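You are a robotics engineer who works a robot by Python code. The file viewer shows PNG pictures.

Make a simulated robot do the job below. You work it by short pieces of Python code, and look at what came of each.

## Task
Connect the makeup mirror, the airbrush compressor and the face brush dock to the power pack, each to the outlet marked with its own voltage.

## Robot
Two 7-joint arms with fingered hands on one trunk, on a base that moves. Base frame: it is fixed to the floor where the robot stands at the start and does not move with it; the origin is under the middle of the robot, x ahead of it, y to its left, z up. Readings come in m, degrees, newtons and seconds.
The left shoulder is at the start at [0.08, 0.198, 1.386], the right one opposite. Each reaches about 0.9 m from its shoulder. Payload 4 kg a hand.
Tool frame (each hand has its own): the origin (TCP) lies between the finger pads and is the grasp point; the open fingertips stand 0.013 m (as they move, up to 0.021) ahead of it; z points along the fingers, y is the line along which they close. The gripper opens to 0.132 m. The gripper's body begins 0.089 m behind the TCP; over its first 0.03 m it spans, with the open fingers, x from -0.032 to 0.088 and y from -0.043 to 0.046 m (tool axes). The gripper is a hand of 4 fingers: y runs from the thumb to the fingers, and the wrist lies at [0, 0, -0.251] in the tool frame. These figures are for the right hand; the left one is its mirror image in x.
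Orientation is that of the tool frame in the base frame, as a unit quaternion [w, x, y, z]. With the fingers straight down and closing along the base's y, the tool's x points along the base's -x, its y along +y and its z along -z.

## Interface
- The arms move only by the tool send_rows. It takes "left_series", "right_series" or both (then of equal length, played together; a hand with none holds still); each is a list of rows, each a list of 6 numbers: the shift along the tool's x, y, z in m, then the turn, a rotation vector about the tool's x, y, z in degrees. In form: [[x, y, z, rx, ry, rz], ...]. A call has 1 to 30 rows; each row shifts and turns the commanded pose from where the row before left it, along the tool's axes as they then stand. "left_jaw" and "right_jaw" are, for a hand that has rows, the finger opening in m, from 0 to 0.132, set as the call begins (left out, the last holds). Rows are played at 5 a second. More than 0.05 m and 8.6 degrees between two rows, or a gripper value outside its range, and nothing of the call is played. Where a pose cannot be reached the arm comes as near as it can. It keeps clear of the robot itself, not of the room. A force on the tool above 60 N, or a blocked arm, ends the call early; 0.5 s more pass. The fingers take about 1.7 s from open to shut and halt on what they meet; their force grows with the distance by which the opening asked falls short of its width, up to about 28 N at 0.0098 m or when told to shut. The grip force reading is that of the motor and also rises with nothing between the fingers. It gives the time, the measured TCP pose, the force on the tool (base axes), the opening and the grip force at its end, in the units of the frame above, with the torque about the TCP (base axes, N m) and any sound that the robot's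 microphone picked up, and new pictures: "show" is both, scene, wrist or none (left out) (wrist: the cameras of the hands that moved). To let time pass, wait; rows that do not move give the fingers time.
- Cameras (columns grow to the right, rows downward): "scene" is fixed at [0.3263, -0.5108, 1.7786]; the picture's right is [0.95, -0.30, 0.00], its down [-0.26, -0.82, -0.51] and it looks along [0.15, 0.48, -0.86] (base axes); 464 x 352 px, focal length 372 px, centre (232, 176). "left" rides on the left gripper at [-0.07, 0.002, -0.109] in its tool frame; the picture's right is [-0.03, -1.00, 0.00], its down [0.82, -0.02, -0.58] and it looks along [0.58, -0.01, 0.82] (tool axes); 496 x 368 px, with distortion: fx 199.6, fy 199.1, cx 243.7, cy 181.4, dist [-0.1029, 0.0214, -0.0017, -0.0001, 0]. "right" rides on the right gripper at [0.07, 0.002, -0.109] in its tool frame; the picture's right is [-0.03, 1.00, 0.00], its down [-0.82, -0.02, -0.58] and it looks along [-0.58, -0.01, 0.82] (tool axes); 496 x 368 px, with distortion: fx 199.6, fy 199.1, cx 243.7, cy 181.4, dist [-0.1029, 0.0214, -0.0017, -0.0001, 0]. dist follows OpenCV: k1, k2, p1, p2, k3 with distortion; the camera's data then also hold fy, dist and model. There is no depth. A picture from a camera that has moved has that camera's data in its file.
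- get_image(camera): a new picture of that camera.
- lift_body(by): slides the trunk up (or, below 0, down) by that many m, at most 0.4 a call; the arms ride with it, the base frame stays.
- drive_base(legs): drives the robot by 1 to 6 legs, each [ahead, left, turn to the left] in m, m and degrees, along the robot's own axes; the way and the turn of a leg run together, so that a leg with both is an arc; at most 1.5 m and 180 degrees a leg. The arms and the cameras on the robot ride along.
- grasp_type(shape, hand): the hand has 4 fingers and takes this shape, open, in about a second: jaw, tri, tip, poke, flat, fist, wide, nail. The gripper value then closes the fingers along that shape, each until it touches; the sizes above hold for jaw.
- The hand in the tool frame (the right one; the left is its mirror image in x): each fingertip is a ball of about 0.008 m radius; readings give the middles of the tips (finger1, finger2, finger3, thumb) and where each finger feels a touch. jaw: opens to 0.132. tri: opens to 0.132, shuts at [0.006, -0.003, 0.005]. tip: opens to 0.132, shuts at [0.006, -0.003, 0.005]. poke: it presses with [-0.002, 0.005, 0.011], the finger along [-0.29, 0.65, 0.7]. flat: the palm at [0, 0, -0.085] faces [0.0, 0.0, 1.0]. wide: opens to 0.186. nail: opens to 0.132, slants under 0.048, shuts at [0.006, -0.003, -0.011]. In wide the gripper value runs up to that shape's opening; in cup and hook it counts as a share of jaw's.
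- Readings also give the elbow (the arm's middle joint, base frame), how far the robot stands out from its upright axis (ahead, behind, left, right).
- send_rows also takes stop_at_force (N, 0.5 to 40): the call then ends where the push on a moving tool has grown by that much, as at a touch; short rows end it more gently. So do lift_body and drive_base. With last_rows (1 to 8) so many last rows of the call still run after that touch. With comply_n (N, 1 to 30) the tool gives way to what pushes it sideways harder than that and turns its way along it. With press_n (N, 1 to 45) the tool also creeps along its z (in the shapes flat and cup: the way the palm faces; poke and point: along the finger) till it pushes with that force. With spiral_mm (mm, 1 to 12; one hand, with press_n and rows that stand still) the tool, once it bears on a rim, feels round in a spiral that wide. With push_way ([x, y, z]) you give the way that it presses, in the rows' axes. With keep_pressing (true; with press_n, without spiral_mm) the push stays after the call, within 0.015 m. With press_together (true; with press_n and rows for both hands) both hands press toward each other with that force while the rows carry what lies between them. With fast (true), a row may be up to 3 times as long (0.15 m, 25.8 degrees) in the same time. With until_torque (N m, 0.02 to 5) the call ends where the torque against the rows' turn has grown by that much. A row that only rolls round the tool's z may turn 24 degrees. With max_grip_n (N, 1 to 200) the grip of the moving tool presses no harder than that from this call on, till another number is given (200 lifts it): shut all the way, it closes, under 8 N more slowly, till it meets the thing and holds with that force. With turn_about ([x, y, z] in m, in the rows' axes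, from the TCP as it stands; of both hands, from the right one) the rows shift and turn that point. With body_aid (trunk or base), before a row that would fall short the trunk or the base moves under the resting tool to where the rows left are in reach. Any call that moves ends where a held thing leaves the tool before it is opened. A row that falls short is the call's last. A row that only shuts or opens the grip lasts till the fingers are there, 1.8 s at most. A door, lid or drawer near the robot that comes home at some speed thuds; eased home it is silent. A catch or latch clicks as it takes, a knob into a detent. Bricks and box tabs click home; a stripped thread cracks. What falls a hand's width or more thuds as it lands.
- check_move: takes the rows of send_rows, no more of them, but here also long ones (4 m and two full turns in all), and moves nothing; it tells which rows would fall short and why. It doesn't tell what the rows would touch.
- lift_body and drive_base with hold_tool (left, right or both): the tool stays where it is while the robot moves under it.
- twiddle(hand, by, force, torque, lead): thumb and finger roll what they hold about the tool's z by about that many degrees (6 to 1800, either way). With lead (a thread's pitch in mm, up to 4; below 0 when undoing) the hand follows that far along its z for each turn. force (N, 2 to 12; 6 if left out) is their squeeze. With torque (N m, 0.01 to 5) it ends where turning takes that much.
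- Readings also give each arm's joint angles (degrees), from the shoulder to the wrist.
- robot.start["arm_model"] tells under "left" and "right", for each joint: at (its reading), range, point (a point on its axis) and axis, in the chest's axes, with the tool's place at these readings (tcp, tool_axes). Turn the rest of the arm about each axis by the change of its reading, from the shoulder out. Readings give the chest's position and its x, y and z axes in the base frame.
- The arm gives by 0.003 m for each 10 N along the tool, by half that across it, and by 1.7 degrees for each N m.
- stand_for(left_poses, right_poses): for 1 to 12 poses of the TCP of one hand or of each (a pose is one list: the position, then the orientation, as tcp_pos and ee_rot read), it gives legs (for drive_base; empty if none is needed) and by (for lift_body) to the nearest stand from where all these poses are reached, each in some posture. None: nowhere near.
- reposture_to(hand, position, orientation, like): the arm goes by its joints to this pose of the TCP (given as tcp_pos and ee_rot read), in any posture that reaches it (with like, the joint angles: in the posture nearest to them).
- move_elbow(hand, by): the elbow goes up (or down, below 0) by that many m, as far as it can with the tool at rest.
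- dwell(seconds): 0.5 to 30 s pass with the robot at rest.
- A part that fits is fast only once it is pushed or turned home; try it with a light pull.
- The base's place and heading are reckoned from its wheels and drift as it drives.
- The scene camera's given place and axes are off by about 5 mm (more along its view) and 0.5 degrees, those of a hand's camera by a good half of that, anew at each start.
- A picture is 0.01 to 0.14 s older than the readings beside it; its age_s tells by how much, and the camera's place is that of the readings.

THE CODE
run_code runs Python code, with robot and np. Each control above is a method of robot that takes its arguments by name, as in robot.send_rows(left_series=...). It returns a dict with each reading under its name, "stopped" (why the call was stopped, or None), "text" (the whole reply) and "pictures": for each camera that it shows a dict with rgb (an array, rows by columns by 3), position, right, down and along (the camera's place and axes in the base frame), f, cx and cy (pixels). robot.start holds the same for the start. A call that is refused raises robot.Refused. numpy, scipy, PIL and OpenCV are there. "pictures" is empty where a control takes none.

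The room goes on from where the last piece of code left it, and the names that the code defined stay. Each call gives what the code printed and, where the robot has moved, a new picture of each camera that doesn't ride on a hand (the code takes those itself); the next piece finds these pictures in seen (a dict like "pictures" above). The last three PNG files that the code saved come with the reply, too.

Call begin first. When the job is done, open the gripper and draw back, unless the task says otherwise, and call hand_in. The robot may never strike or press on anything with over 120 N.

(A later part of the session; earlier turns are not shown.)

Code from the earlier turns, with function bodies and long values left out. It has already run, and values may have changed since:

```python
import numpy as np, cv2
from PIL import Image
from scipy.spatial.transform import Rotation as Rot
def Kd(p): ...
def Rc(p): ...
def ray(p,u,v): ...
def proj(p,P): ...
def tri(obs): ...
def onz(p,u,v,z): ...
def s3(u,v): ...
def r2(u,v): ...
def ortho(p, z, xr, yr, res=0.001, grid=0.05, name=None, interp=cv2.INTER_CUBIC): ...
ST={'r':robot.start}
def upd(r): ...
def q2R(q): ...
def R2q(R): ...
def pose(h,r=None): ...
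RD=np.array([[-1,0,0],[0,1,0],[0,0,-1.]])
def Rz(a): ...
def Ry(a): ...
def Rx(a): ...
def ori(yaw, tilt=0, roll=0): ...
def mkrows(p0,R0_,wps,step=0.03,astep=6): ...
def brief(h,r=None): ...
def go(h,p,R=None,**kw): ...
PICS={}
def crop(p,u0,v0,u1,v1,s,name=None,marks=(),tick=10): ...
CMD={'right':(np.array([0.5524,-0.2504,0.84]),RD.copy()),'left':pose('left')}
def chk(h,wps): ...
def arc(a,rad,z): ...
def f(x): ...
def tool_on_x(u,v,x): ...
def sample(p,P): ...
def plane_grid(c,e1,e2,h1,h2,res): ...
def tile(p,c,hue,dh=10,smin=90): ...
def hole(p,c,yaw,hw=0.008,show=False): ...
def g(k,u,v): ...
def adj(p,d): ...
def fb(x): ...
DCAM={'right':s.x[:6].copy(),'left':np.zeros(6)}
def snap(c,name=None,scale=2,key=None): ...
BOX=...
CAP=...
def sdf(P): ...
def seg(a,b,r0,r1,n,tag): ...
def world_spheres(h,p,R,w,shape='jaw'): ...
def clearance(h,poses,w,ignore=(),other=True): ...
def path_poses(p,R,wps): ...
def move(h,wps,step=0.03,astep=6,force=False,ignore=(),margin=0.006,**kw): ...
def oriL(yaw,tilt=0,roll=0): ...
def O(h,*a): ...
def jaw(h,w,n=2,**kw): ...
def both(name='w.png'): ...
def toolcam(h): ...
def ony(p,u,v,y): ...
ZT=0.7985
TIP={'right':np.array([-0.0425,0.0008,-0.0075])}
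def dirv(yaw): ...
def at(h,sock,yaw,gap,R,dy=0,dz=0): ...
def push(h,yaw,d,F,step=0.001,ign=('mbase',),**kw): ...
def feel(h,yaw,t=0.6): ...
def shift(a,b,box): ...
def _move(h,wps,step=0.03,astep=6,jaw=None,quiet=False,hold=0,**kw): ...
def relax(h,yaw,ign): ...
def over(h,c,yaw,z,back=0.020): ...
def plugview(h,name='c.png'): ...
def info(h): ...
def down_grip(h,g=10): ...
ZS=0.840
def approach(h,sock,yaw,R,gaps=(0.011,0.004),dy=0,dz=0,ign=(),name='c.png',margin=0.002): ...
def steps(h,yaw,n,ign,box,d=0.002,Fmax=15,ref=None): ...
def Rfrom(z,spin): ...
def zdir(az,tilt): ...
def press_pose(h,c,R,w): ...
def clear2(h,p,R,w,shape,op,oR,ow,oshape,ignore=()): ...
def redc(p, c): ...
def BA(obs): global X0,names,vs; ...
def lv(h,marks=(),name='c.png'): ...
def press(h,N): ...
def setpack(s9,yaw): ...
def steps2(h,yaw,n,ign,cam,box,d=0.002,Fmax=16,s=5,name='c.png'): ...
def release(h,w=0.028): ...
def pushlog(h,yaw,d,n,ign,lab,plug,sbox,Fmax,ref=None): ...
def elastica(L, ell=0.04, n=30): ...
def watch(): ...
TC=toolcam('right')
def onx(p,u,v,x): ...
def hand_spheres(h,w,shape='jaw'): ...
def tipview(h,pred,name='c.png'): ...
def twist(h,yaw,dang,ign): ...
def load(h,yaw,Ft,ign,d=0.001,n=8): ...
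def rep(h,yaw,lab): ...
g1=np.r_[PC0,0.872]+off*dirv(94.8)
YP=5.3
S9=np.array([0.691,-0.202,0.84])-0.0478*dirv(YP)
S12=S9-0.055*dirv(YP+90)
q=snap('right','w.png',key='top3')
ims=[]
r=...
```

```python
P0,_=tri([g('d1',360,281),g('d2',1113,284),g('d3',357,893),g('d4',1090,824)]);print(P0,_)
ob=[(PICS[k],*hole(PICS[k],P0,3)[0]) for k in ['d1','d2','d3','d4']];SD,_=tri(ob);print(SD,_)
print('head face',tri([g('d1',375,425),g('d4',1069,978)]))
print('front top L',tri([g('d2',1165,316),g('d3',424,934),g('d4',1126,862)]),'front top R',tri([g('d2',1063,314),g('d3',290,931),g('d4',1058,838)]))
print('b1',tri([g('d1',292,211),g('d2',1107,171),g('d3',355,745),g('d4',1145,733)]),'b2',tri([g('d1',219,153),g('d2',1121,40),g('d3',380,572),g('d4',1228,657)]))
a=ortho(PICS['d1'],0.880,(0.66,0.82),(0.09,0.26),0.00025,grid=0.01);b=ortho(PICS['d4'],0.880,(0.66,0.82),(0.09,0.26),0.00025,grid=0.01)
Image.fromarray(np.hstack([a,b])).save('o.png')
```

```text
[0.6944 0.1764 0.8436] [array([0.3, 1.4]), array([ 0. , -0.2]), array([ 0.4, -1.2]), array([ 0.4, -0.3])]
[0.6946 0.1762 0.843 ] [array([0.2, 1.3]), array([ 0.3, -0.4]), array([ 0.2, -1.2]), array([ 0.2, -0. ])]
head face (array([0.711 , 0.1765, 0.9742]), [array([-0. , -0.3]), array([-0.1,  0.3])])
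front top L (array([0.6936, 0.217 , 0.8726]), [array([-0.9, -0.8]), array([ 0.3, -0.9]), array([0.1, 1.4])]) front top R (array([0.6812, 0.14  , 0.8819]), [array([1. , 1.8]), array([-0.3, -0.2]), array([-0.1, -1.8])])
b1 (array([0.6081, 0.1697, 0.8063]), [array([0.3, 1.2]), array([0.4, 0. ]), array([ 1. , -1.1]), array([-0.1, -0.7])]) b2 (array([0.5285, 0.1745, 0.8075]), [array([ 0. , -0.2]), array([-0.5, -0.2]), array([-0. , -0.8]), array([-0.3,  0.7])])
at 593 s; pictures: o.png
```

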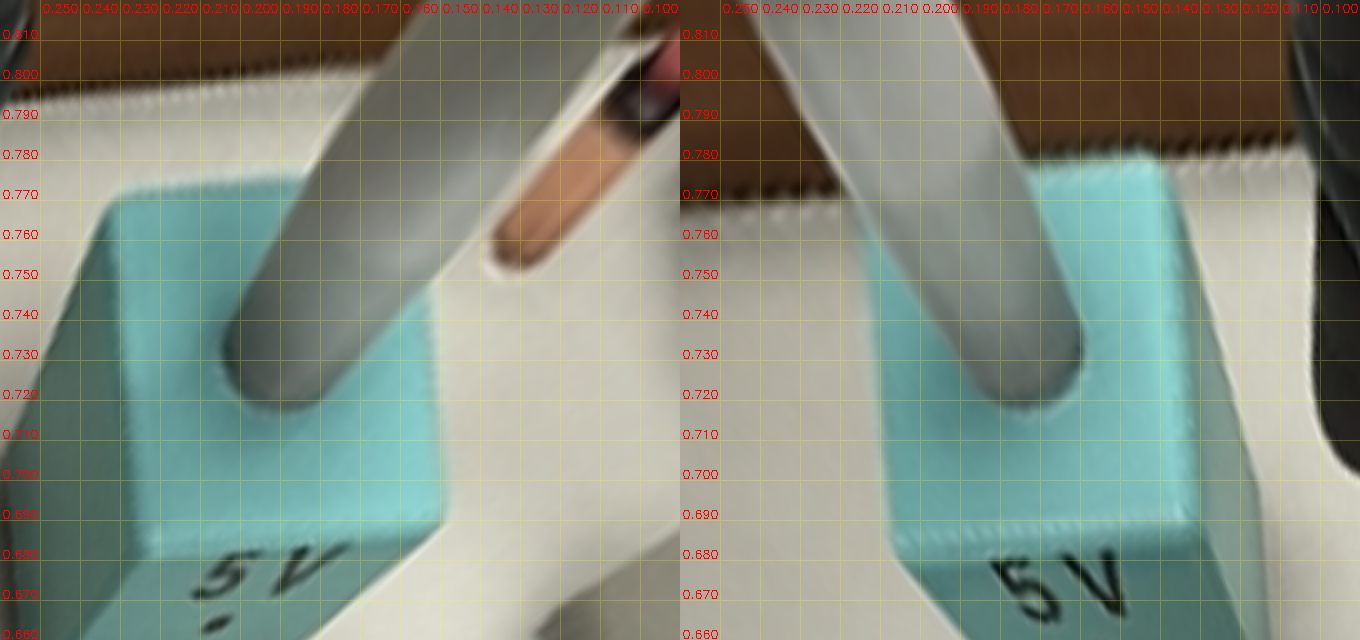

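```python
YD=4.8;SD=np.array([0.6946,0.1762,0.8425]);cd=SD+0.049*dirv(YD)
BOX['dock']=[(cd[0],cd[1],0.836),(0.049,0.041,0.037),YD];CAP['brush']=[(0.744,0.180,0.87),(0.746,0.180,0.985),0.018]
CAP['bhead']=[(0.724,0.178,0.974),(0.745,0.18,0.974),0.0215];ZD=0.872
TIP['left']=np.array([0.0455,0.0,-0.0075])
def search(hins,roll,tilt=0):
    hh='left' if hins=='right' else 'right';Ri=O(hins,YD,tilt,roll);pi=at(hins,SD,YD,-0.011,Ri);out=[]
    print(hins,'inserts',clear2(hins,pi,Ri,0.002,'nail',np.array([0.3,0,2.]),RD,0,'jaw',ignore=('dock',))[:3])
    sg=1 if hh=='left' else -1
    for dd in (0.02,0.035,0.05,0.065,0.08):
      for ll in (0.028,):
        c=SD+dd*dirv(YD)+sg*ll*dirv(YD+90);c[2]=ZD
        for az in (10,30,50,70,90):
          for tl in (15,24,32,40):
            for spin in range(0,360,45):
                if spin%180 and tl>32:continue
                R=Rfrom(zdir(-sg*az,tl),spin);p=press_pose(hh,c,R,0.0)
                cl=clear2(hh,p,R,0.0,'jaw',pi,Ri,0.002,'nail',ignore=('dock',));pk=[x[0] for x in cl if x[1]=='dock'][0];cl=[x for x in cl if x[1]!='dock']
                if pk>0.003:out.append((cl[0][0],dd,ll,az,tl,spin,cl[:2],p,R))
    out.sort(key=lambda t:-t[0])
    for t in out[:8]:print(t[:7])
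    return out
oL=search('left',-22);oR=search('right',22)
```

```text
left inserts [(0.0098, 'dock', 'prox'), (0.0116, 'bhead', 'body'), (0.0273, 'brush', 'block')]
(-0.0118, 0.08, 0.028, 50, 15, 270, [(-0.0118, 'brush', 'block'), (-0.0103, 'bhead', 'block')])
(-0.0134, 0.08, 0.028, 50, 15, 90, [(-0.0134, 'bhead', 'cam'), (-0.0114, 'brush', 'body')])
(-0.0153, 0.08, 0.028, 30, 15, 90, [(-0.0153, 'brush', 'body'), (-0.0134, 'bhead', 'body')])
(-0.0159, 0.02, 0.028, 10, 24, 225, [(-0.0159, 'bhead', 'prox'), (-0.0151, 'brush', 'prox')])
(-0.0159, 0.08, 0.028, 70, 15, 90, [(-0.0159, 'bhead', 'prox'), (-0.0141, 'ring', 'forearm')])
(-0.0159, 0.08, 0.028, 70, 15, 270, [(-0.0159, 'bhead', 'prox'), (-0.0141, 'ring', 'forearm')])
(-0.016, 0.02, 0.028, 30, 40, 0, [(-0.016, 'otherarm', 'prox'), (-0.0138, 'brush', 'finger')])
(-0.016, 0.02, 0.028, 30, 40, 180, [(-0.016, 'otherarm', 'prox'), (-0.0138, 'brush', 'finger')])
right inserts [(-0.0213, 'ring', 'wrist'), (0.011, 'dock', 'prox'), (0.012, 'bhead', 'body')]
(-0.0098, 0.08, 0.028, 50, 32, 90, [(-0.0098, 'bhead', 'prox'), (-0.0095, 'brush', 'prox')])
(-0.0098, 0.08, 0.028, 50, 32, 270, [(-0.0098, 'bhead', 'prox'), (-0.0095, 'brush', 'prox')])
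(-0.0109, 0.02, 0.028, 50, 32, 90, [(-0.0109, 'otherarm', 'finger'), (-0.0089, 'brush', 'prox')])
(-0.0109, 0.02, 0.028, 50, 32, 270, [(-0.0109, 'otherarm', 'finger'), (-0.0089, 'brush', 'prox')])
(-0.0124, 0.08, 0.028, 50, 15, 90, [(-0.0124, 'bhead', 'prox'), (-0.0111, 'brush', 'body')])
(-0.0124, 0.08, 0.028, 50, 15, 270, [(-0.0124, 'bhead', 'prox'), (-0.0111, 'brush', 'body')])
(-0.0127, 0.08, 0.028, 50, 24, 90, [(-0.0127, 'bhead', 'prox'), (-0.0105, 'brush', 'prox')])
(-0.0127, 0.08, 0.028, 50, 24, 270, [(-0.0127, 'bhead', 'prox'), (-0.0105, 'brush', 'prox')])
at 593 s; pictures: none, as the robot has not moved
```

```python
r=go('left',(0.58,0.19,0.93),oriL(-40))
r=upd(robot.grasp_type(shape='nail',hand='left'));r=jaw('left',0.024,6,max_grip_n=10)
r=go('left',over('left',(0.608,0.170),-94,0.86,0.021),oriL(-94),hold=1)
r=go('left',over('left',(0.608,0.170),-94,0.814,0.021),step=0.01,hold=2)
def plugview(h,name='c.png',zt0=None):
    q=snap(h);T_=toolcam(h);sg=1 if h=='right' else -1
    p,R=pose(h);zt=(p[2]-(ZT+0.0113)-(0.002 if h=='left' else 0))
    G=plane_grid([-sg*0.01,0,zt],[-sg,0,0],[0,sg,0],0.045,0.03,0.0001)
    q2=dict(T_);q2['rgb']=q['rgb'];im=sample(q2,G)
    for x in np.arange(-0.03,0.0551,0.005):
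        rr=int(round((0.055-x)/0.0001));cv2.line(im,(0,rr),(12,rr),(255,255,0),1);cv2.putText(im,'%d'%round(x*1000),(14,rr+4),0,0.4,(255,255,0),1)
    for y in np.arange(-0.03,0.0301,0.005):
        cc=int(round((0.03-y)/0.0001));cv2.line(im,(cc,0),(cc,12),(255,255,0),1);cv2.putText(im,'%d'%round(y*1000),(cc-8,26),0,0.4,(255,255,0),1)
    for rr in range(0,im.shape[0],10): im[rr:rr+3,300]=(0,255,0)
    if name: Image.fromarray(im).save(name)
    return q,im
q,_=plugview('left')
```

```text
clear [(0.0515, 'ring', 'prox'), (0.0634, 'mbase', 'finger')]
left pos [0.581  0.1898 0.9307] z [ 0.004  0.005 -1.   ] y [-0.641 -0.767 -0.006] F [0.5, -0.2, -0.5] open 0.1085 grip 0.0 stop None t 595.7
left pos [0.5808 0.1897 0.9305] z [ 0.004  0.005 -1.   ] y [-0.64  -0.769 -0.006] F [-0.2, -0.2, 0.0] open 0.0243 grip 0.1 stop None t 599.8
  clear [(0.0258, 'dock', 'finger'), (0.0462, 'bhead', 'body')]
left pos [0.6104 0.1923 0.8618] z [ 0.006  0.003 -1.   ] y [-0.998  0.066 -0.006] F [0.7, -0.3, -0.9] open 0.0243 grip 0.1 stop None t 602.0
  clear [(0.0154, 'dock', 'prox'), (0.0185, 'table', 'finger')]
left pos [0.6097 0.19   0.8139] z [ 0.006  0.003 -1.   ] y [-0.998  0.064 -0.006] F [-0.1, 0.1, -0.5] open 0.0243 grip 0.0 stop None t 603.5
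at 604 s; pictures: scene, c.png
```

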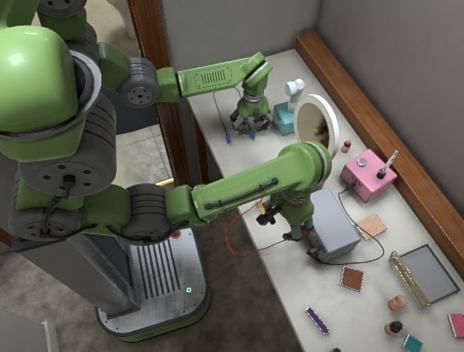

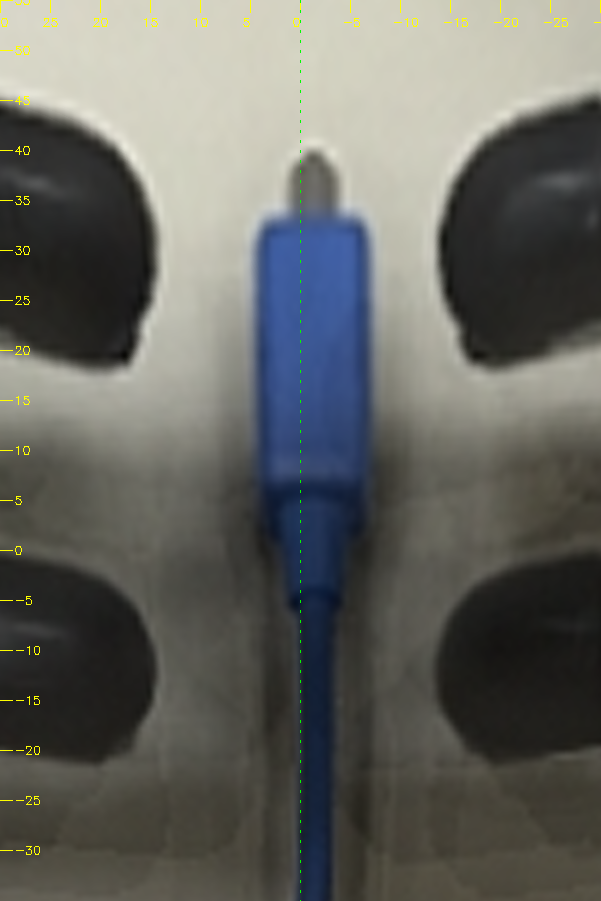

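```python
r=go('left',CMD['left'][0]-0.0017*dirv(-4)-0.002*dirv(-94),hold=1)
r=down_grip('left')
r=go('left',CMD['left'][0]+[0,0.003,0.03],step=0.008,ignore=('table',),margin=0,hold=1)
r=jaw('left',0.0,3,max_grip_n=18);info('left')
q=snap('left');crop(q,175,130,315,240,7,'c.png');
```

```text
clear [(0.0168, 'dock', 'prox'), (0.0185, 'table', 'finger')]
left pos [0.61   0.1928 0.8157] z [ 0.006  0.003 -1.   ] y [-0.998  0.064 -0.006] F [1.0, -0.8, 0.2] open 0.0243 grip 0.1 stop None t 604.0
  clear [(0.0168, 'dock', 'prox'), (0.017, 'table', 'prox')]
left pos [0.6094 0.1918 0.7965] z [ 0.006  0.003 -1.   ] y [-0.998  0.064 -0.006] F [0.6, 0.3, -0.4] open 0.0245 grip 0.1 stop stopped in row 12 (left hand): the force on the tool changed by as much as was asked; the commanded pose now lies on the row's line, as far along as the tool got t 606.8
left pos [0.6093 0.1921 0.7974] z [ 0.007  0.004 -1.   ] y [-0.998  0.064 -0.007] F [0.2, 0.4, 2.9] open 0.0015 grip 10.2 stop None t 609.6
 tips [[-0.0175, 0.0056, -0.0097], [0.017, 0.0113, -0.0108], [0.0176, -0.0117, -0.0121], [-0.0181, -0.0082, -0.0099]] touch [[-0.0176, 0.0049, -0.0022], [0.0175, 0.0065, -0.0098], [0.0193, -0.005, -0.0102], [-0.0172, -0.008, -0.0031]]
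  clear [(0.0222, 'dock', 'prox'), (0.0339, 'table', 'prox')]
left pos [0.6078 0.1949 0.8264] z [ 0.006  0.003 -1.   ] y [-0.998  0.064 -0.006] F [0.0, -0.4, 0.3] open 0.0014 grip 9.6 stop None t 610.9
left pos [0.6079 0.1949 0.8263] z [ 0.006  0.003 -1.   ] y [-0.998  0.064 -0.006] F [0.2, -0.4, -0.1] open 0.0008 grip 18.3 stop None t 611.6
 tips [[-0.0175, 0.0056, -0.0097], [0.017, 0.0113, -0.0108], [0.0176, -0.0117, -0.0121], [-0.0181, -0.0082, -0.0099]] touch [None, [0.0173, 0.0056, -0.0081], [0.019, -0.0065, -0.0086], None]
at 612 s; pictures: scene, c.png
```

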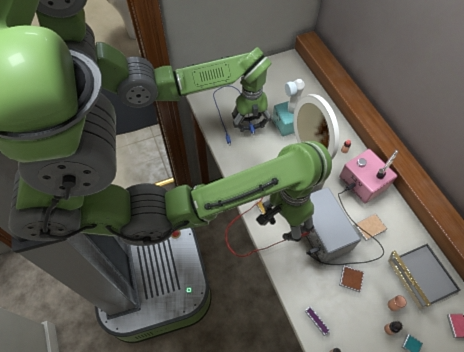

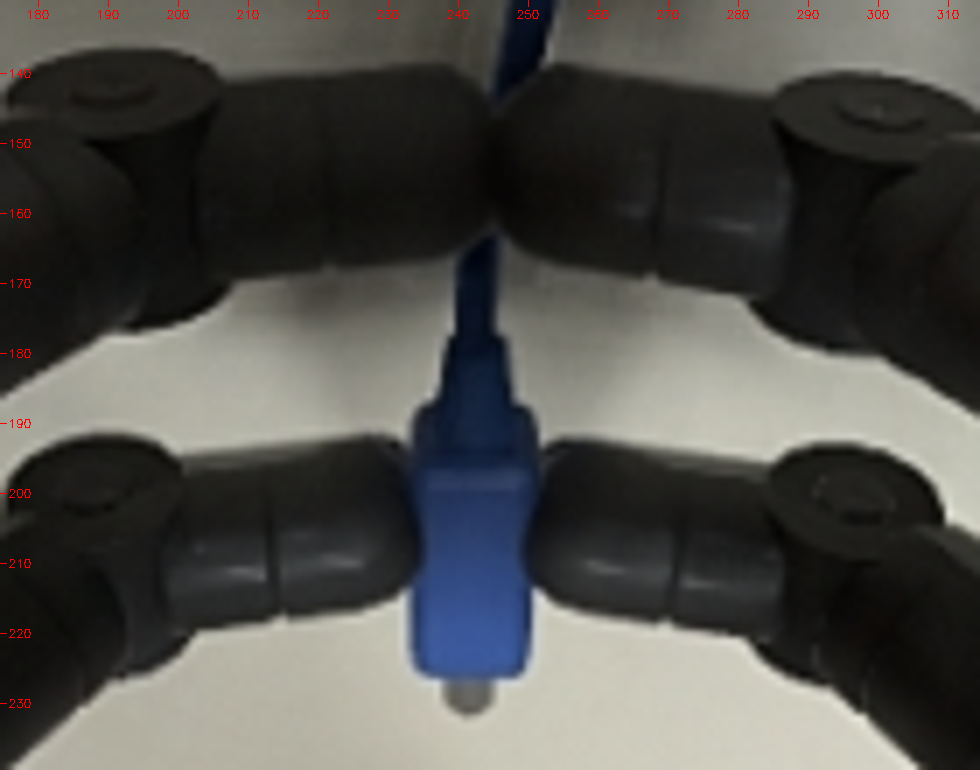

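```python
DCAM['left']=np.array([1.5,-1.6,1.2,0,0,0.]);Tl=toolcam('left')
for k in ['d1','d2','d3','d4']:
    raw=PICS[k]['raw'];PICS[k]=adj(raw,DCAM['left']);PICS[k]['raw']=raw
SD,_=tri([(PICS[k],*o[1:]) for k,o in zip(['d1','d2','d3','d4'],ob)]);print(SD,_)
print('front top',onz(Tl,241.7,226.3,-0.013),'tip sph',onz(Tl,241.5,228.3,-0.0075),'rear top',onz(Tl,242.3,196,-0.013),'| right ref',onz(TC,248,223,-0.013),onz(TC,248,225.5,-0.007))
SD[2]=0.840;TIP['left']=np.array([0.0458,0.0,-0.0072])
RDk=oriL(YD,0,-20)
r=move('left',[((0.60,0.20,0.86),oriL(-70)),((0.605,0.18,0.865),oriL(-10,0,-10)),(at('left',SD,YD,0.025,RDk),RDk)],step=0.01,astep=4,hold=3)
q=snap('left','w.png');uv,d,_=hole(q,SD,YD);print(uv,onz(q,*uv,ZS),proj(Tl,TIP['left']+[0.025,0,0]),r['left_joint angles'])
```

```text
[0.6946 0.1761 0.8399] [array([0.2, 1.4]), array([ 0.2, -0.6]), array([ 0.2, -1.2]), array([0.3, 0. ])]
front top [ 0.034  -0.0006 -0.013 ] tip sph [ 0.0423 -0.0006 -0.0075] rear top [ 0.0069 -0.0004 -0.013 ] | right ref [-0.0346  0.0008 -0.013 ] [-0.0438  0.0008 -0.007 ]
  clear [(0.0245, 'dock', 'prox'), (0.0269, 'table', 'finger')]
left pos [0.6251 0.1664 0.8312] z [ 0.04  -0.339 -0.94 ] y [ 0.076 -0.937  0.342] F [1.2, 0.3, 0.3] open 0.0004 grip 18.2 stop None t 617.7
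[240.9575 251.737 ] [0.6941 0.1763 0.84  ] [[240.207  251.0271]] [4.9, -2.1, 25.7, 72.2, 161.2, 116.3, 53.2]
at 618 s; pictures: scene, w.png
```

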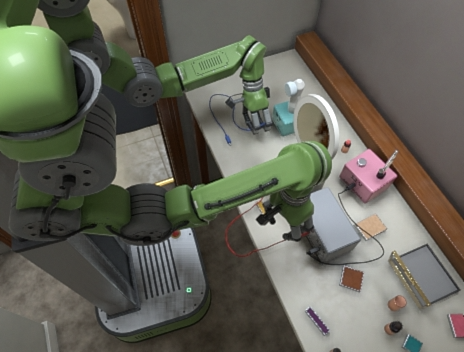

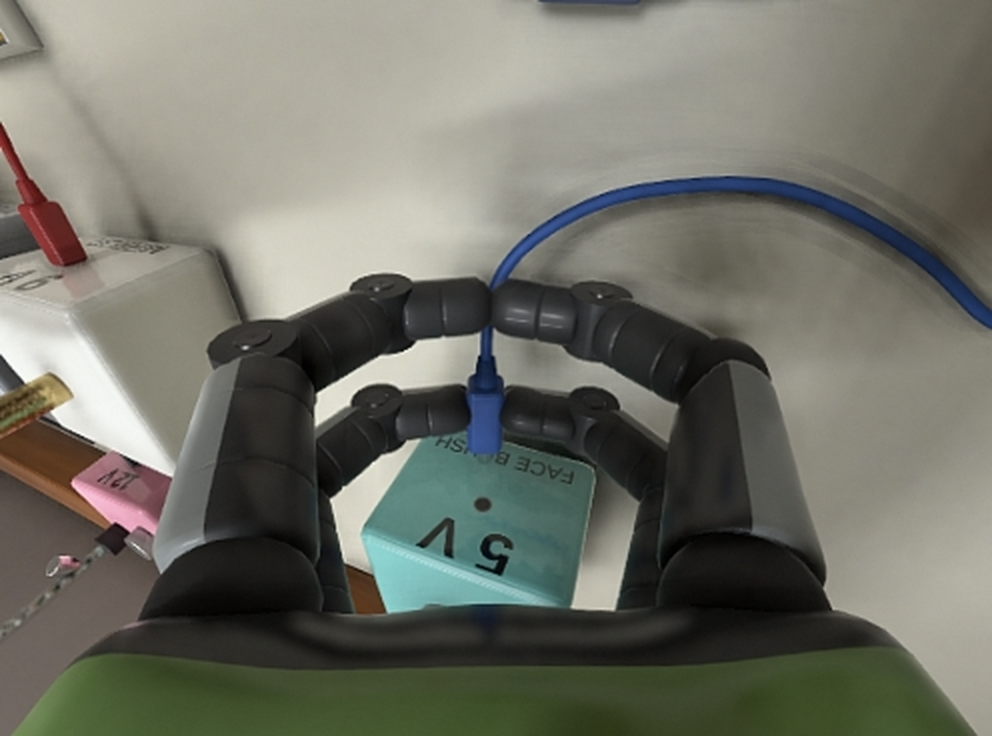

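```python
import inspect
print(pose('left'),CMD['left'],ST['r']['left_joints'] if 'left_joints' in ST['r'] else list(ST['r'].keys()))
q=approach('left',SD,YD,RDk,ign=('dock',))
snap('left','w.png')
```

```text
(array([0.6251, 0.1664, 0.8312]), array([[ 0.9963,  0.0762,  0.0398],
       [ 0.0852, -0.9368, -0.3394],
       [ 0.0114,  0.3415, -0.9398]])) (array([0.6243, 0.1677, 0.8332]), array([[ 0.9965,  0.0786,  0.0286],
       [ 0.0837, -0.9364, -0.3408],
       [-0.    ,  0.342 , -0.9397]])) ['stopped', 'text', 'clock', 'left_tcp_pos', 'left_ee_rot', 'left_wrist_force', 'left_mean force', 'left_moment', 'left_opening', 'left_grip_force', 'left_shape', 'left_fingertips', 'left_touch', 'left_joint angles', 'left_elbow', 'right_tcp_pos', 'right_ee_rot', 'right_wrist_force', 'right_mean force', 'right_moment', 'right_opening', 'right_grip_force', 'right_shape', 'right_fingertips', 'right_joint angles', 'right_elbow', "left joints allow a turn about the tool's z of", 'trunk travel left (down, up)', 'robot x, y, heading', 'stands out', 'chest position', 'chest axes', 'stops so far', 'pictures']
  clear [(0.027, 'table', 'finger'), (0.0281, 'dock', 'prox')]
left pos [0.6387 0.1676 0.8321] z [ 0.04  -0.337 -0.94 ] y [ 0.078 -0.937  0.34 ] F [0.2, -0.3, 0.2] open 0.0004 grip 18.4 stop None t 619.0
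pred [240.4586 240.3815]
  clear [(0.0217, 'dock', 'prox'), (0.0242, 'bhead', 'body')]
left pos [0.646  0.1698 0.8333] z [ 0.04  -0.337 -0.94 ] y [ 0.078 -0.937  0.34 ] F [-0.5, 0.3, 1.0] open 0.0004 grip 18.0 stop None t 620.1
pred [240.596  234.5818]
at 620 s; pictures: scene, c.png, w.png
```

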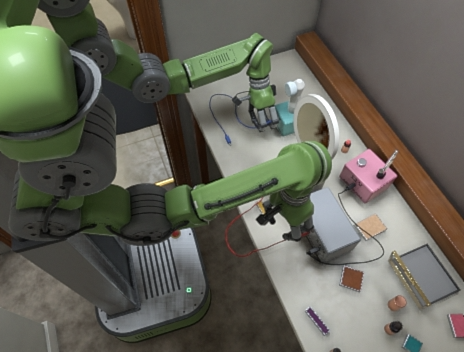

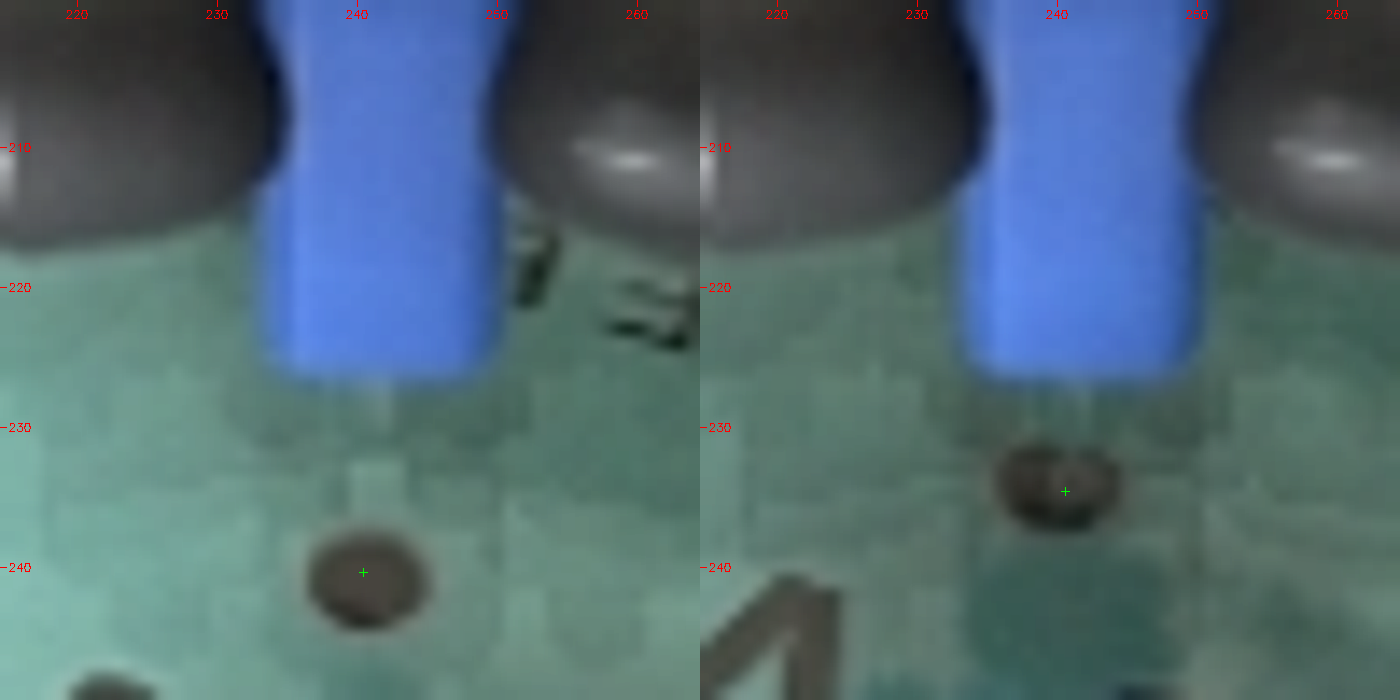

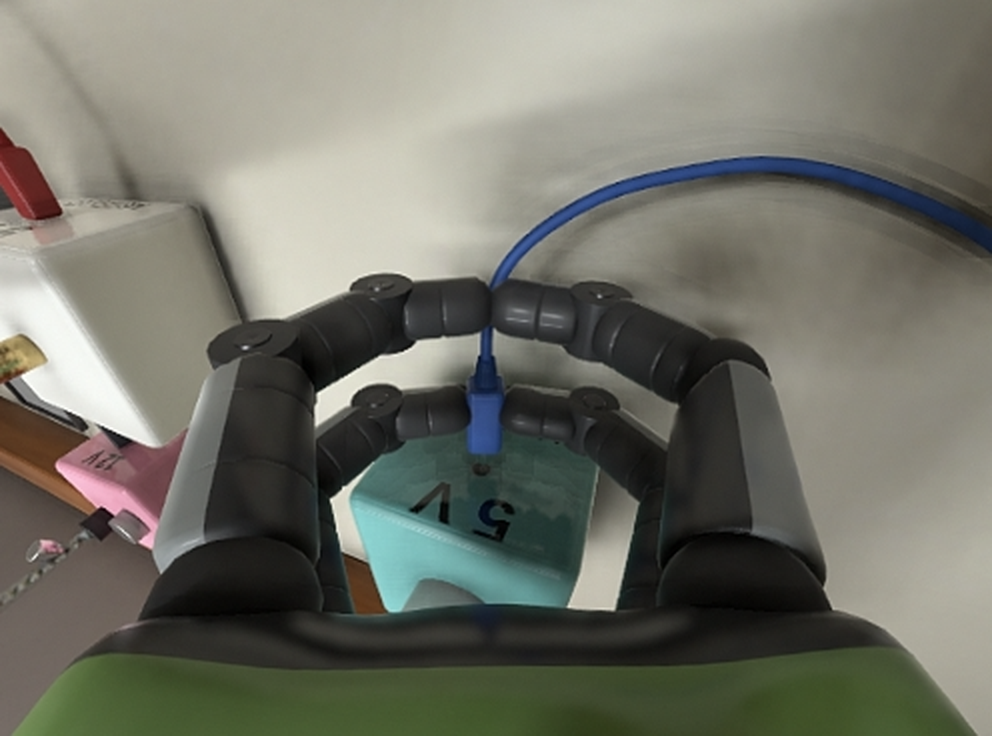

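```python
IG=('dock','bhead','brush')
go('left',at('left',SD,YD,0.003,RDk,-0.0005,0),RDk,step=0.002,hold=2,ignore=IG,margin=0)
qd0=snap('left');sd0=snap('scene')
q=pushlog('left',YD,0.0015,9,IG,(208,240,262,268),(232,212,252,229),(274,110,296,138),5.0,ref=qd0)
lv('left')
```

```text
clear [(0.0206, 'dock', 'prox'), (0.0231, 'bhead', 'body')]
left pos [0.6471 0.1689 0.8333] z [ 0.04  -0.337 -0.94 ] y [ 0.078 -0.937  0.34 ] F [0.4, 0.4, 1.2] open 0.0004 grip 17.9 stop None t 620.8
0 [-0.3  0.1 -0.3] [-0.5 -0.3 -0.4] label (-0.25, -1.0, 0.99) plug (0.0, -0.25, 0.99) dev (0.25, 0.0, 0.99) []
1 [ 0.   0.  -0.4] [ 1.9 -0.3 -0.7] label (0.0, -2.0, 0.98) plug (0.0, -0.25, 0.99) dev (0.25, 0.0, 0.98) []
2 [-1.1  0.4 -0.1] [ 4.3  0.4 -1.3] label (-0.5, -2.75, 0.95) plug (0.0, -0.25, 0.98) dev (0.5, 0.0, 0.97) []
at 624 s; pictures: scene, c.png
```

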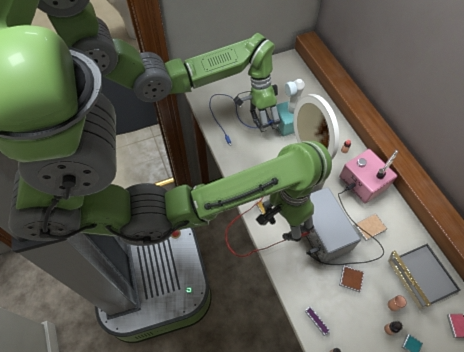

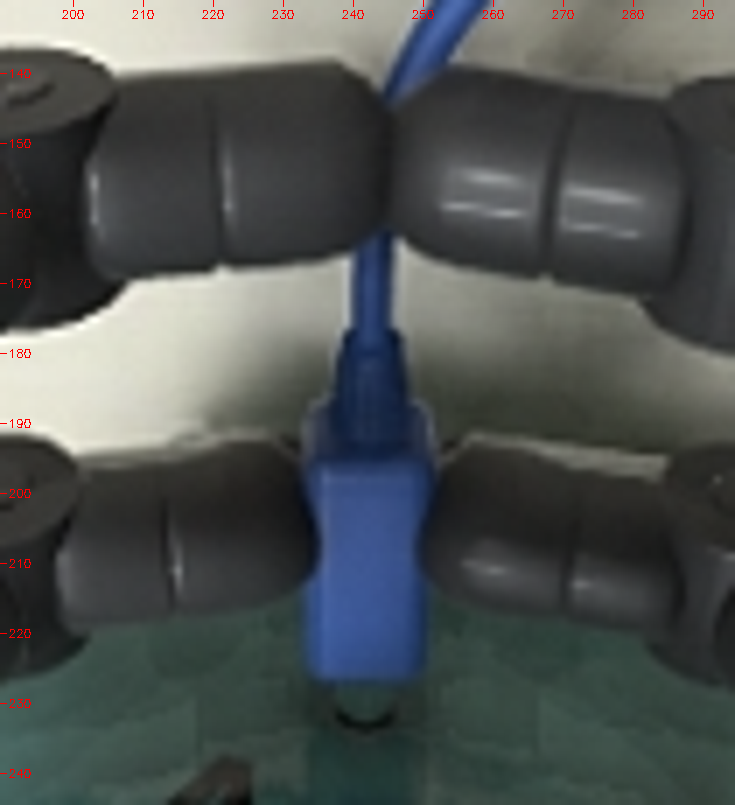

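```python
SB=(286,78,306,100)
print(shift(sd0,snap('scene'),SB))
q=pushlog('left',YD,0.0015,7,IG,(208,240,262,268),(232,212,252,229),SB,5.0,ref=qd0)
lv('left')
```

```text
(0.0, 0.0, 1.0)
0 [-2.1  0.3 -0.6] [-0.4 -0.6  1.2] label (-0.5, -4.0, 0.94) plug (0.0, -0.25, 0.98) dev (0.0, 0.0, 1.0) []
1 [-4.3  0.2 -0.5] [ 1.6 -0.4  0.1] label (-0.5, -5.0, 0.91) plug (0.0, -0.25, 0.98) dev (0.0, 0.0, 1.0) []
2 [-5.2 -0.2 -0.5] [ 2.  -0.3  0. ] label (-0.75, -5.5, 0.9) plug (0.0, -0.25, 0.97) dev (0.0, 0.0, 1.0) []
at 628 s; pictures: scene, c.png
```

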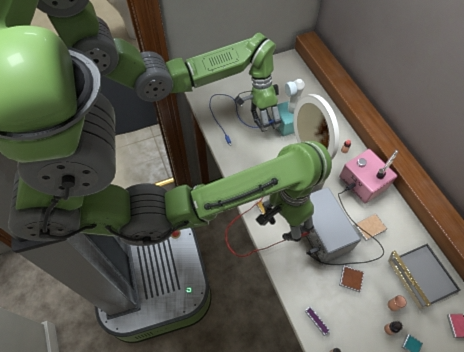

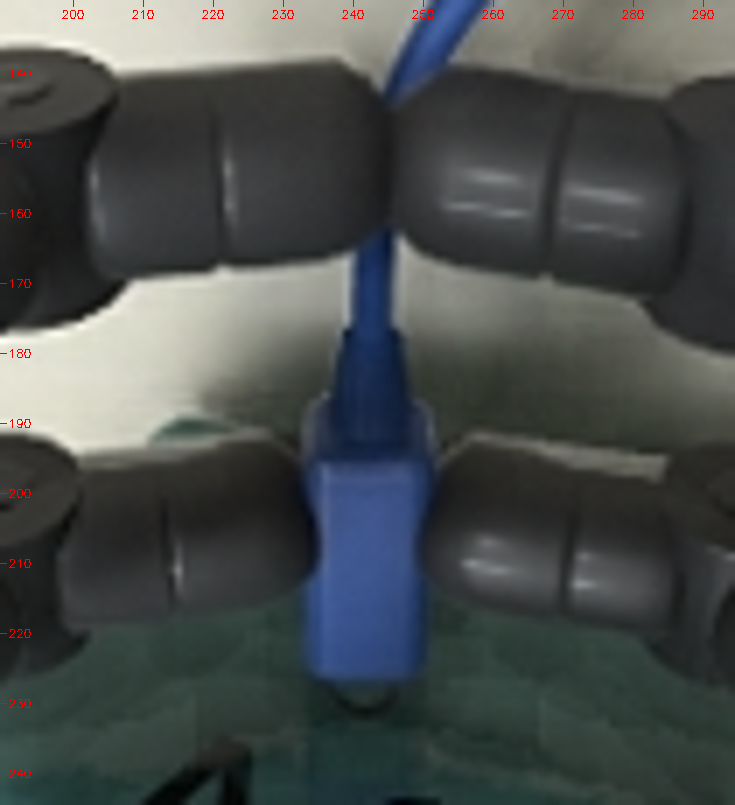

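```python
q=pushlog('left',YD,0.001,5,IG,(208,240,262,268),(232,212,252,229),SB,7.0,ref=qd0)
print(shift(sd0,snap('scene'),SB),ST['r']['left_joint angles'])
print(clearance('left',[pose('left')],0.0,()))
lv('left')
```

```text
0 [-6.1  0.4  0.2] [ 1.7 -1.8  0.4] label (-0.75, -5.75, 0.88) plug (0.0, -0.25, 0.98) dev (0.0, 0.0, 1.0) []
1 [-6.1  0.1 -0.8] [ 2.1 -0.7  0.3] label (-0.75, -6.25, 0.9) plug (0.0, -0.5, 0.97) dev (0.5, 0.0, 1.0) []
(0.5, 0.0, 0.99) [4.9, 5.1, 23.2, 65.8, 162.4, 114.1, 53.9]
[(0.0107, 'dock', 'finger'), (0.0152, 'bhead', 'body'), (0.026, 'table', 'finger'), (0.0299, 'brush', 'block'), (0.1153, 'mbase', 'prox'), (0.1324, 'ring', 'body'), (0.1606, 'stem', 'prox'), (0.1608, 'redM', 'prox'), (0.1829, 'wallL', 'wrist'), (0.2047, 'lipstick', 'prox'), (0.2251, 'comp', 'prox'), (0.2313, 'rail', 'block'), (0.2473, 'pack', 'prox'), (0.248, 'knob', 'prox'), (0.2769, 'wallB', 'wrist'), (0.3061, 'airbrush', 'prox'), (0.3175, 'otherarm', 'prox'), (0.3267, 'red9', 'prox'), (0.381, 'blk12', 'prox'), (0.4726, 'palette', 'prox'), (0.5657, 'b4', 'prox'), (0.6052, 'b3', 'prox'), (0.6119, 'kabuki', 'prox'), (0.6655, 'b2', 'prox'), (0.7528, 'wallR', 'prox')]
at 629 s; pictures: scene, c.png
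```

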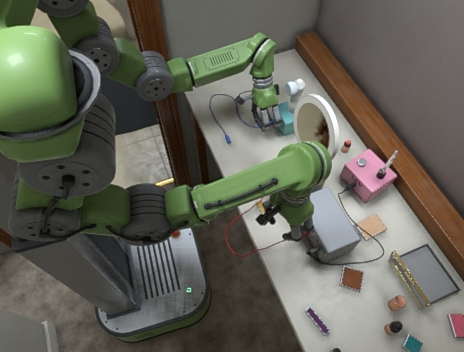

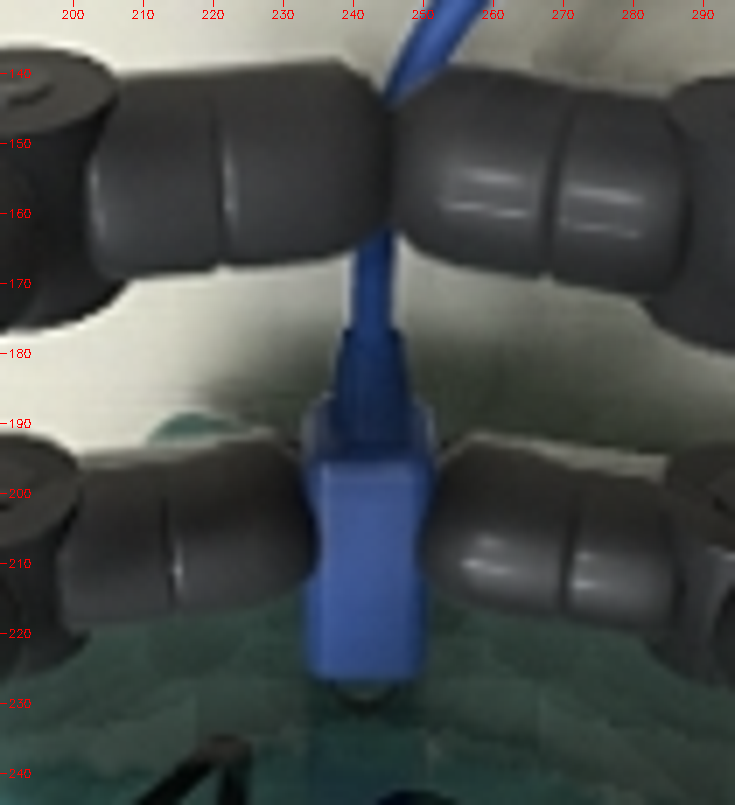

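```python
p,R=CMD['left'];ax=p+R@TIP['left']
for a in (-12,-8,-4,0,3,5,7,9):
    Q=Rot.from_rotvec(np.radians(a)*dirv(YD)).as_matrix();pp,RR=ax+Q@(p-ax),Q@R
    rows=mkrows(p,R,[(pp,RR)],0.1,20) if a else None
    t=robot.check_move(left_series=rows)['text'] if a else ''
    print(a,(RR[:,2]).round(2),clearance('left',[(pp,RR)],0.0,())[:3],t[:200].replace('\n',' | '))
print(ST['r']['trunk travel left (down, up)'],ST['r']['left_elbow'],ST['r']['chest position'])
```

```text
-12 [ 0.04 -0.53 -0.85] [(0.009, 'dock', 'finger'), (0.0211, 'table', 'finger'), (0.0267, 'bhead', 'body')] left hand would fall short: row 1 (row 1: joint 5 at its end (1 is at the shoulder); short by 0.001 m and 8.0 degrees; another posture of the arm reaches the last pose; with body_aid the robot looks f
-8 [ 0.04 -0.47 -0.88] [(0.009, 'dock', 'finger'), (0.0216, 'bhead', 'body'), (0.023, 'table', 'finger')] left hand would fall short: row 1 (row 1: joint 5 at its end (1 is at the shoulder); short by 0.001 m and 6.0 degrees; another posture of the arm reaches the last pose; with body_aid the robot looks f
-4 [ 0.03 -0.41 -0.91] [(0.0089, 'dock', 'finger'), (0.0166, 'bhead', 'body'), (0.025, 'table', 'finger')] every row is in reach | left fingertips at the last pose, as now bent (base frame): [[0.64, 0.166, 0.844], [0.676, 0.164, 0.848], [0.674, 0.185, 0.838], [0.639, 0.178, 0.839]]
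0 [ 0.03 -0.34 -0.94] [(0.0086, 'dock', 'finger'), (0.0127, 'bhead', 'body'), (0.027, 'table', 'finger')] 
3 [ 0.02 -0.29 -0.96] [(0.0086, 'dock', 'finger'), (0.0106, 'bhead', 'body'), (0.0254, 'brush', 'block')] every row is in reach | left fingertips at the last pose, as now bent (base frame): [[0.64, 0.166, 0.843], [0.676, 0.164, 0.847], [0.674, 0.185, 0.84], [0.639, 0.178, 0.84]]
5 [ 0.02 -0.26 -0.97] [(0.0086, 'dock', 'finger'), (0.0088, 'bhead', 'block'), (0.024, 'brush', 'block')] every row is in reach | left fingertips at the last pose, as now bent (base frame): [[0.64, 0.166, 0.843], [0.676, 0.163, 0.846], [0.674, 0.185, 0.84], [0.639, 0.178, 0.84]]
7 [ 0.02 -0.22 -0.97] [(0.0062, 'bhead', 'block'), (0.0085, 'dock', 'finger'), (0.0227, 'brush', 'block')] every row is in reach | left fingertips at the last pose, as now bent (base frame): [[0.64, 0.166, 0.843], [0.676, 0.163, 0.846], [0.674, 0.185, 0.841], [0.639, 0.178, 0.84]]
9 [ 0.02 -0.19 -0.98] [(0.0038, 'bhead', 'block'), (0.0083, 'dock', 'finger'), (0.0216, 'brush', 'block')] every row is in reach | left fingertips at the last pose, as now bent (base frame): [[0.64, 0.165, 0.843], [0.676, 0.163, 0.846], [0.674, 0.185, 0.841], [0.639, 0.178, 0.841]]
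[-0.791, 0.049] [0.3377, 0.2308, 1.0862] [0.1328, 0.0221, 1.3809]
at 629 s; pictures: scene
```

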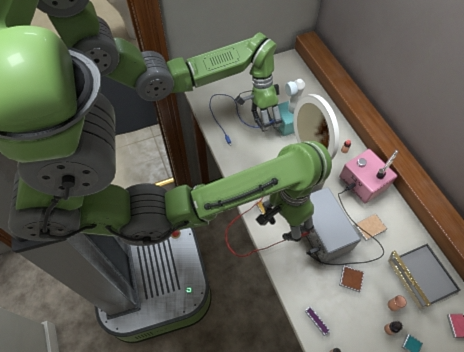

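```python
def stat(h='left',ref=None,lab=(208,240,262,268)):
    q=snap(h);print('   label',shift(ref or qd0,q,lab),'plug',shift(ref or qd0,q,(232,212,252,229)),'dev',shift(sd0,snap('scene'),SB));return q
def heard(r): return [l for l in r['text'].split('\n') if 'heard' in l]
for a in (4,-7,3):
    r=twist('left',YD,a,IG)
    if heard(r):break
stat()
lv('left')
```

```text
twist 4 [-5.2  1.  -0.4] [] None
twist -7 [-4.4  0.4 -0.8] [] None
twist 3 [-4.5 -0.6 -0.4] [] None
   label (-1.0, -7.25, 0.9) plug (0.0, -0.75, 0.97) dev (0.75, -0.25, 0.99)
at 633 s; pictures: scene, c.png
```

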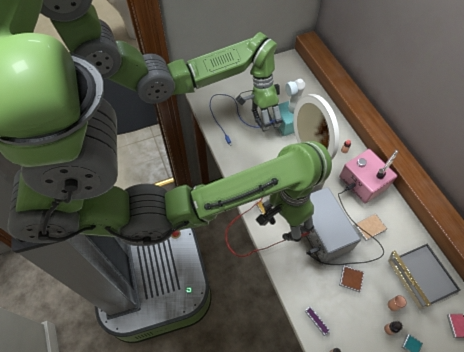

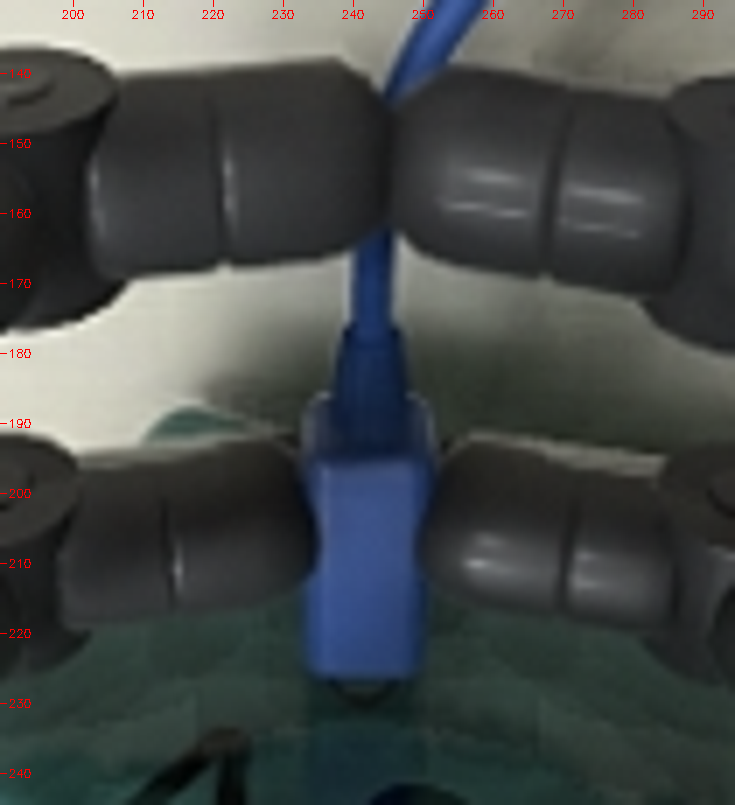

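```python
done=False
for c in range(3):
    hd=load('left',YD,5.6,IG,n=3)
    if hd:done=True;break
    for a in (4,-7,3):
        r=twist('left',YD,a,IG)
        if heard(r):done=True
    stat()
    if done or shift(sd0,snap('scene'),SB)[0]>2.5:break
lv('left');print(ST['r']['left_joint angles'])
```

```text
load [-6.5 -0.4 -0.4] []
twist 4 [-4.2  0.2 -0.1] [] None
twist -7 [-3.4  0.1 -0.8] [] None
twist 3 [-5.2  0.7 -0.1] [] None
   label (-0.75, -7.25, 0.89) plug (0.0, -0.75, 0.96) dev (1.0, -0.25, 0.99)
load [-4.1  0.4 -0.3] []
twist 4 [-2.1 -0.4 -0.8] [] None
twist -7 [-1.7 -0.1  1. ] [] None
twist 3 [ 0.1 -0.8  0.7] [] None
   label (-1.25, -7.5, 0.9) plug (-0.25, -0.75, 0.97) dev (2.25, -0.5, 0.99)
load [-4.9 -0.4  1. ] []
twist 4 [-2.5  0.3  0.6] [] None
twist -7 [-2.6 -0.1  0.6] [] None
twist 3 [-2.9  0.3  0.9] [] None
   label (-1.25, -7.25, 0.89) plug (-0.25, -0.75, 0.96) dev (2.75, -0.75, 0.99)
[5.0, 7.6, 21.2, 67.2, 161.2, 116.8, 53.1]
at 652 s; pictures: scene, c.png
```

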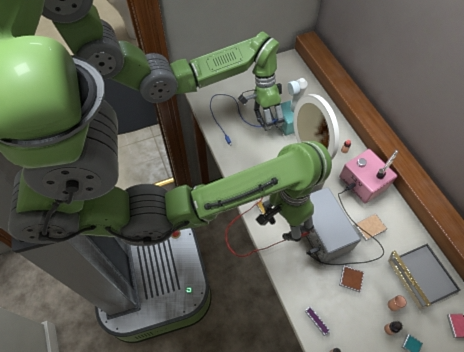

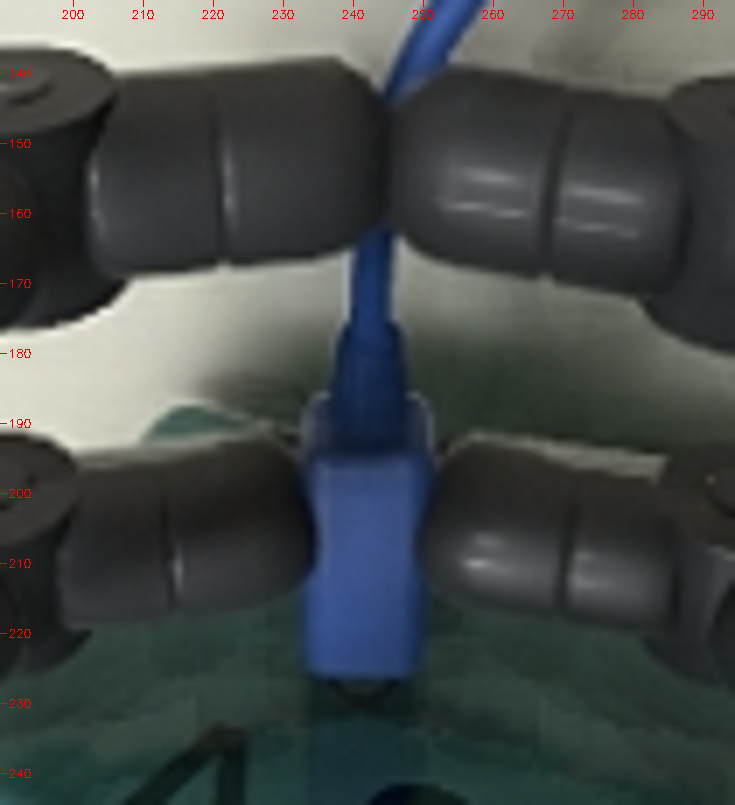

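```python
relax('left',YD,IG)
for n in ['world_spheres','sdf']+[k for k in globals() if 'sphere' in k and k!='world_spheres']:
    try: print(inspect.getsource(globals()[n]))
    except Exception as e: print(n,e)
print(ST['r']['stands out'],ST['r']['right_elbow'],ST['r']['right_joint angles'],pose('right')[0])
print(robot.start['arm_model']['right'])
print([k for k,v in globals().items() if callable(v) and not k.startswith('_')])
s=snap('scene');crop(s,200,50,380,200,6,'c.png')
```

```text
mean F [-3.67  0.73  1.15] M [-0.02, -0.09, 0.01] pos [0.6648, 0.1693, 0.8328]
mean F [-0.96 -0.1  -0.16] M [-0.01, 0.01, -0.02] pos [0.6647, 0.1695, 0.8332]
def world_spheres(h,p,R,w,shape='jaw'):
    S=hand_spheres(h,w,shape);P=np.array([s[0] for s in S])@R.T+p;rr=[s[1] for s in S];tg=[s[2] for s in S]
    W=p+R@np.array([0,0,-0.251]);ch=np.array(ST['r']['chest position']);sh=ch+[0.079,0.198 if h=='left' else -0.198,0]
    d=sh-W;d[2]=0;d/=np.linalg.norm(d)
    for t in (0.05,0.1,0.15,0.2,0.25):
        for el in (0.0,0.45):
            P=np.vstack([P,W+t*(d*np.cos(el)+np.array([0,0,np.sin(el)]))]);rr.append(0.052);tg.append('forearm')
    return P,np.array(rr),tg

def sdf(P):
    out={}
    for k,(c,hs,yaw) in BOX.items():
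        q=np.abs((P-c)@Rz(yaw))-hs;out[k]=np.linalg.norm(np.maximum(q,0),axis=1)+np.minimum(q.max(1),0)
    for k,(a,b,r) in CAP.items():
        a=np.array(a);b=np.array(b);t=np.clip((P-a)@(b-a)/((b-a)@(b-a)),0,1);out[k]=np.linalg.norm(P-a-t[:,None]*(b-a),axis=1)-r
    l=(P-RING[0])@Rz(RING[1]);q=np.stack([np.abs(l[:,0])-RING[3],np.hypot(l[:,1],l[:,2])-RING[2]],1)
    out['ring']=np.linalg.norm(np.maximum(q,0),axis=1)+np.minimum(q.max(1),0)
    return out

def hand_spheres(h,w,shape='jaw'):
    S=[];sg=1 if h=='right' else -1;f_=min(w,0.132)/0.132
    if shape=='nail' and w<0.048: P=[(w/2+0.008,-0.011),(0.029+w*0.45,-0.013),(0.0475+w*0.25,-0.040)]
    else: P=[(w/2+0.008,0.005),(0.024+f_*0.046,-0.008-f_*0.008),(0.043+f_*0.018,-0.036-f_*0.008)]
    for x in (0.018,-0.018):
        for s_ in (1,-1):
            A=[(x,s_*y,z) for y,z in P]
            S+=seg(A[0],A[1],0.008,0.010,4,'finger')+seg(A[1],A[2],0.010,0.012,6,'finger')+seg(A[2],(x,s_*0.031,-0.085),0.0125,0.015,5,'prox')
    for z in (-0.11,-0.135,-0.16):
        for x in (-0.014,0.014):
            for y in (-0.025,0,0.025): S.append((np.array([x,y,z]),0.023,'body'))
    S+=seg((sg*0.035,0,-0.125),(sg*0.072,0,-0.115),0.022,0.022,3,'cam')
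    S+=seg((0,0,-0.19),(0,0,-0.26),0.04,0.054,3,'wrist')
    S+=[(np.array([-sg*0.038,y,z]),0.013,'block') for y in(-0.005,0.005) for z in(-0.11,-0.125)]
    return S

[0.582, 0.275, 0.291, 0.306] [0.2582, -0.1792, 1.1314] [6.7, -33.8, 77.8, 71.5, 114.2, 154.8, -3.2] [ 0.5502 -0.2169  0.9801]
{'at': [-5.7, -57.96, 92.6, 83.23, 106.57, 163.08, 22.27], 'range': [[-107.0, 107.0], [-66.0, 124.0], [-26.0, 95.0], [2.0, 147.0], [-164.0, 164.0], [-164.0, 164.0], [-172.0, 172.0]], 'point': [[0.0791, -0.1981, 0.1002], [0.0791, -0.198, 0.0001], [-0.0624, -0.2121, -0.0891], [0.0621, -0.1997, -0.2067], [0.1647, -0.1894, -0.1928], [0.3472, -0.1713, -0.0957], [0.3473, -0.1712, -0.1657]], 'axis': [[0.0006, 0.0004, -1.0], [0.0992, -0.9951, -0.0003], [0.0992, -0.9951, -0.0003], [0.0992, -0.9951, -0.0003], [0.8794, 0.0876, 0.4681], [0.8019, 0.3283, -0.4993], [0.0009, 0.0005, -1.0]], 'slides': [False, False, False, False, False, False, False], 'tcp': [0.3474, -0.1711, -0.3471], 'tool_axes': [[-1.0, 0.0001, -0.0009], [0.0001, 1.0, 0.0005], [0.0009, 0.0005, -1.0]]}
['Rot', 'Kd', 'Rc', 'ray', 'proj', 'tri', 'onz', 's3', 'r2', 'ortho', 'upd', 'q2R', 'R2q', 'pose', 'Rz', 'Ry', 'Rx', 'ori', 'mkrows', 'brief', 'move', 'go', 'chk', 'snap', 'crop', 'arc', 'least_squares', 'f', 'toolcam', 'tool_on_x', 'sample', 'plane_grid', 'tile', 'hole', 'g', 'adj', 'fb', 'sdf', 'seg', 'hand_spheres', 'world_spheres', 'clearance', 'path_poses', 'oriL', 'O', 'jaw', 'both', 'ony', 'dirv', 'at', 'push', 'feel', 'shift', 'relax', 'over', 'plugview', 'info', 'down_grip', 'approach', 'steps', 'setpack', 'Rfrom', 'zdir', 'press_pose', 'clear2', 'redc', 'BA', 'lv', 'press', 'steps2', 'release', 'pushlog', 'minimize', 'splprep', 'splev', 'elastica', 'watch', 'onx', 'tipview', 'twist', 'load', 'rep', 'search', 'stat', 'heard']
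at 654 s; pictures: scene, c.png
```

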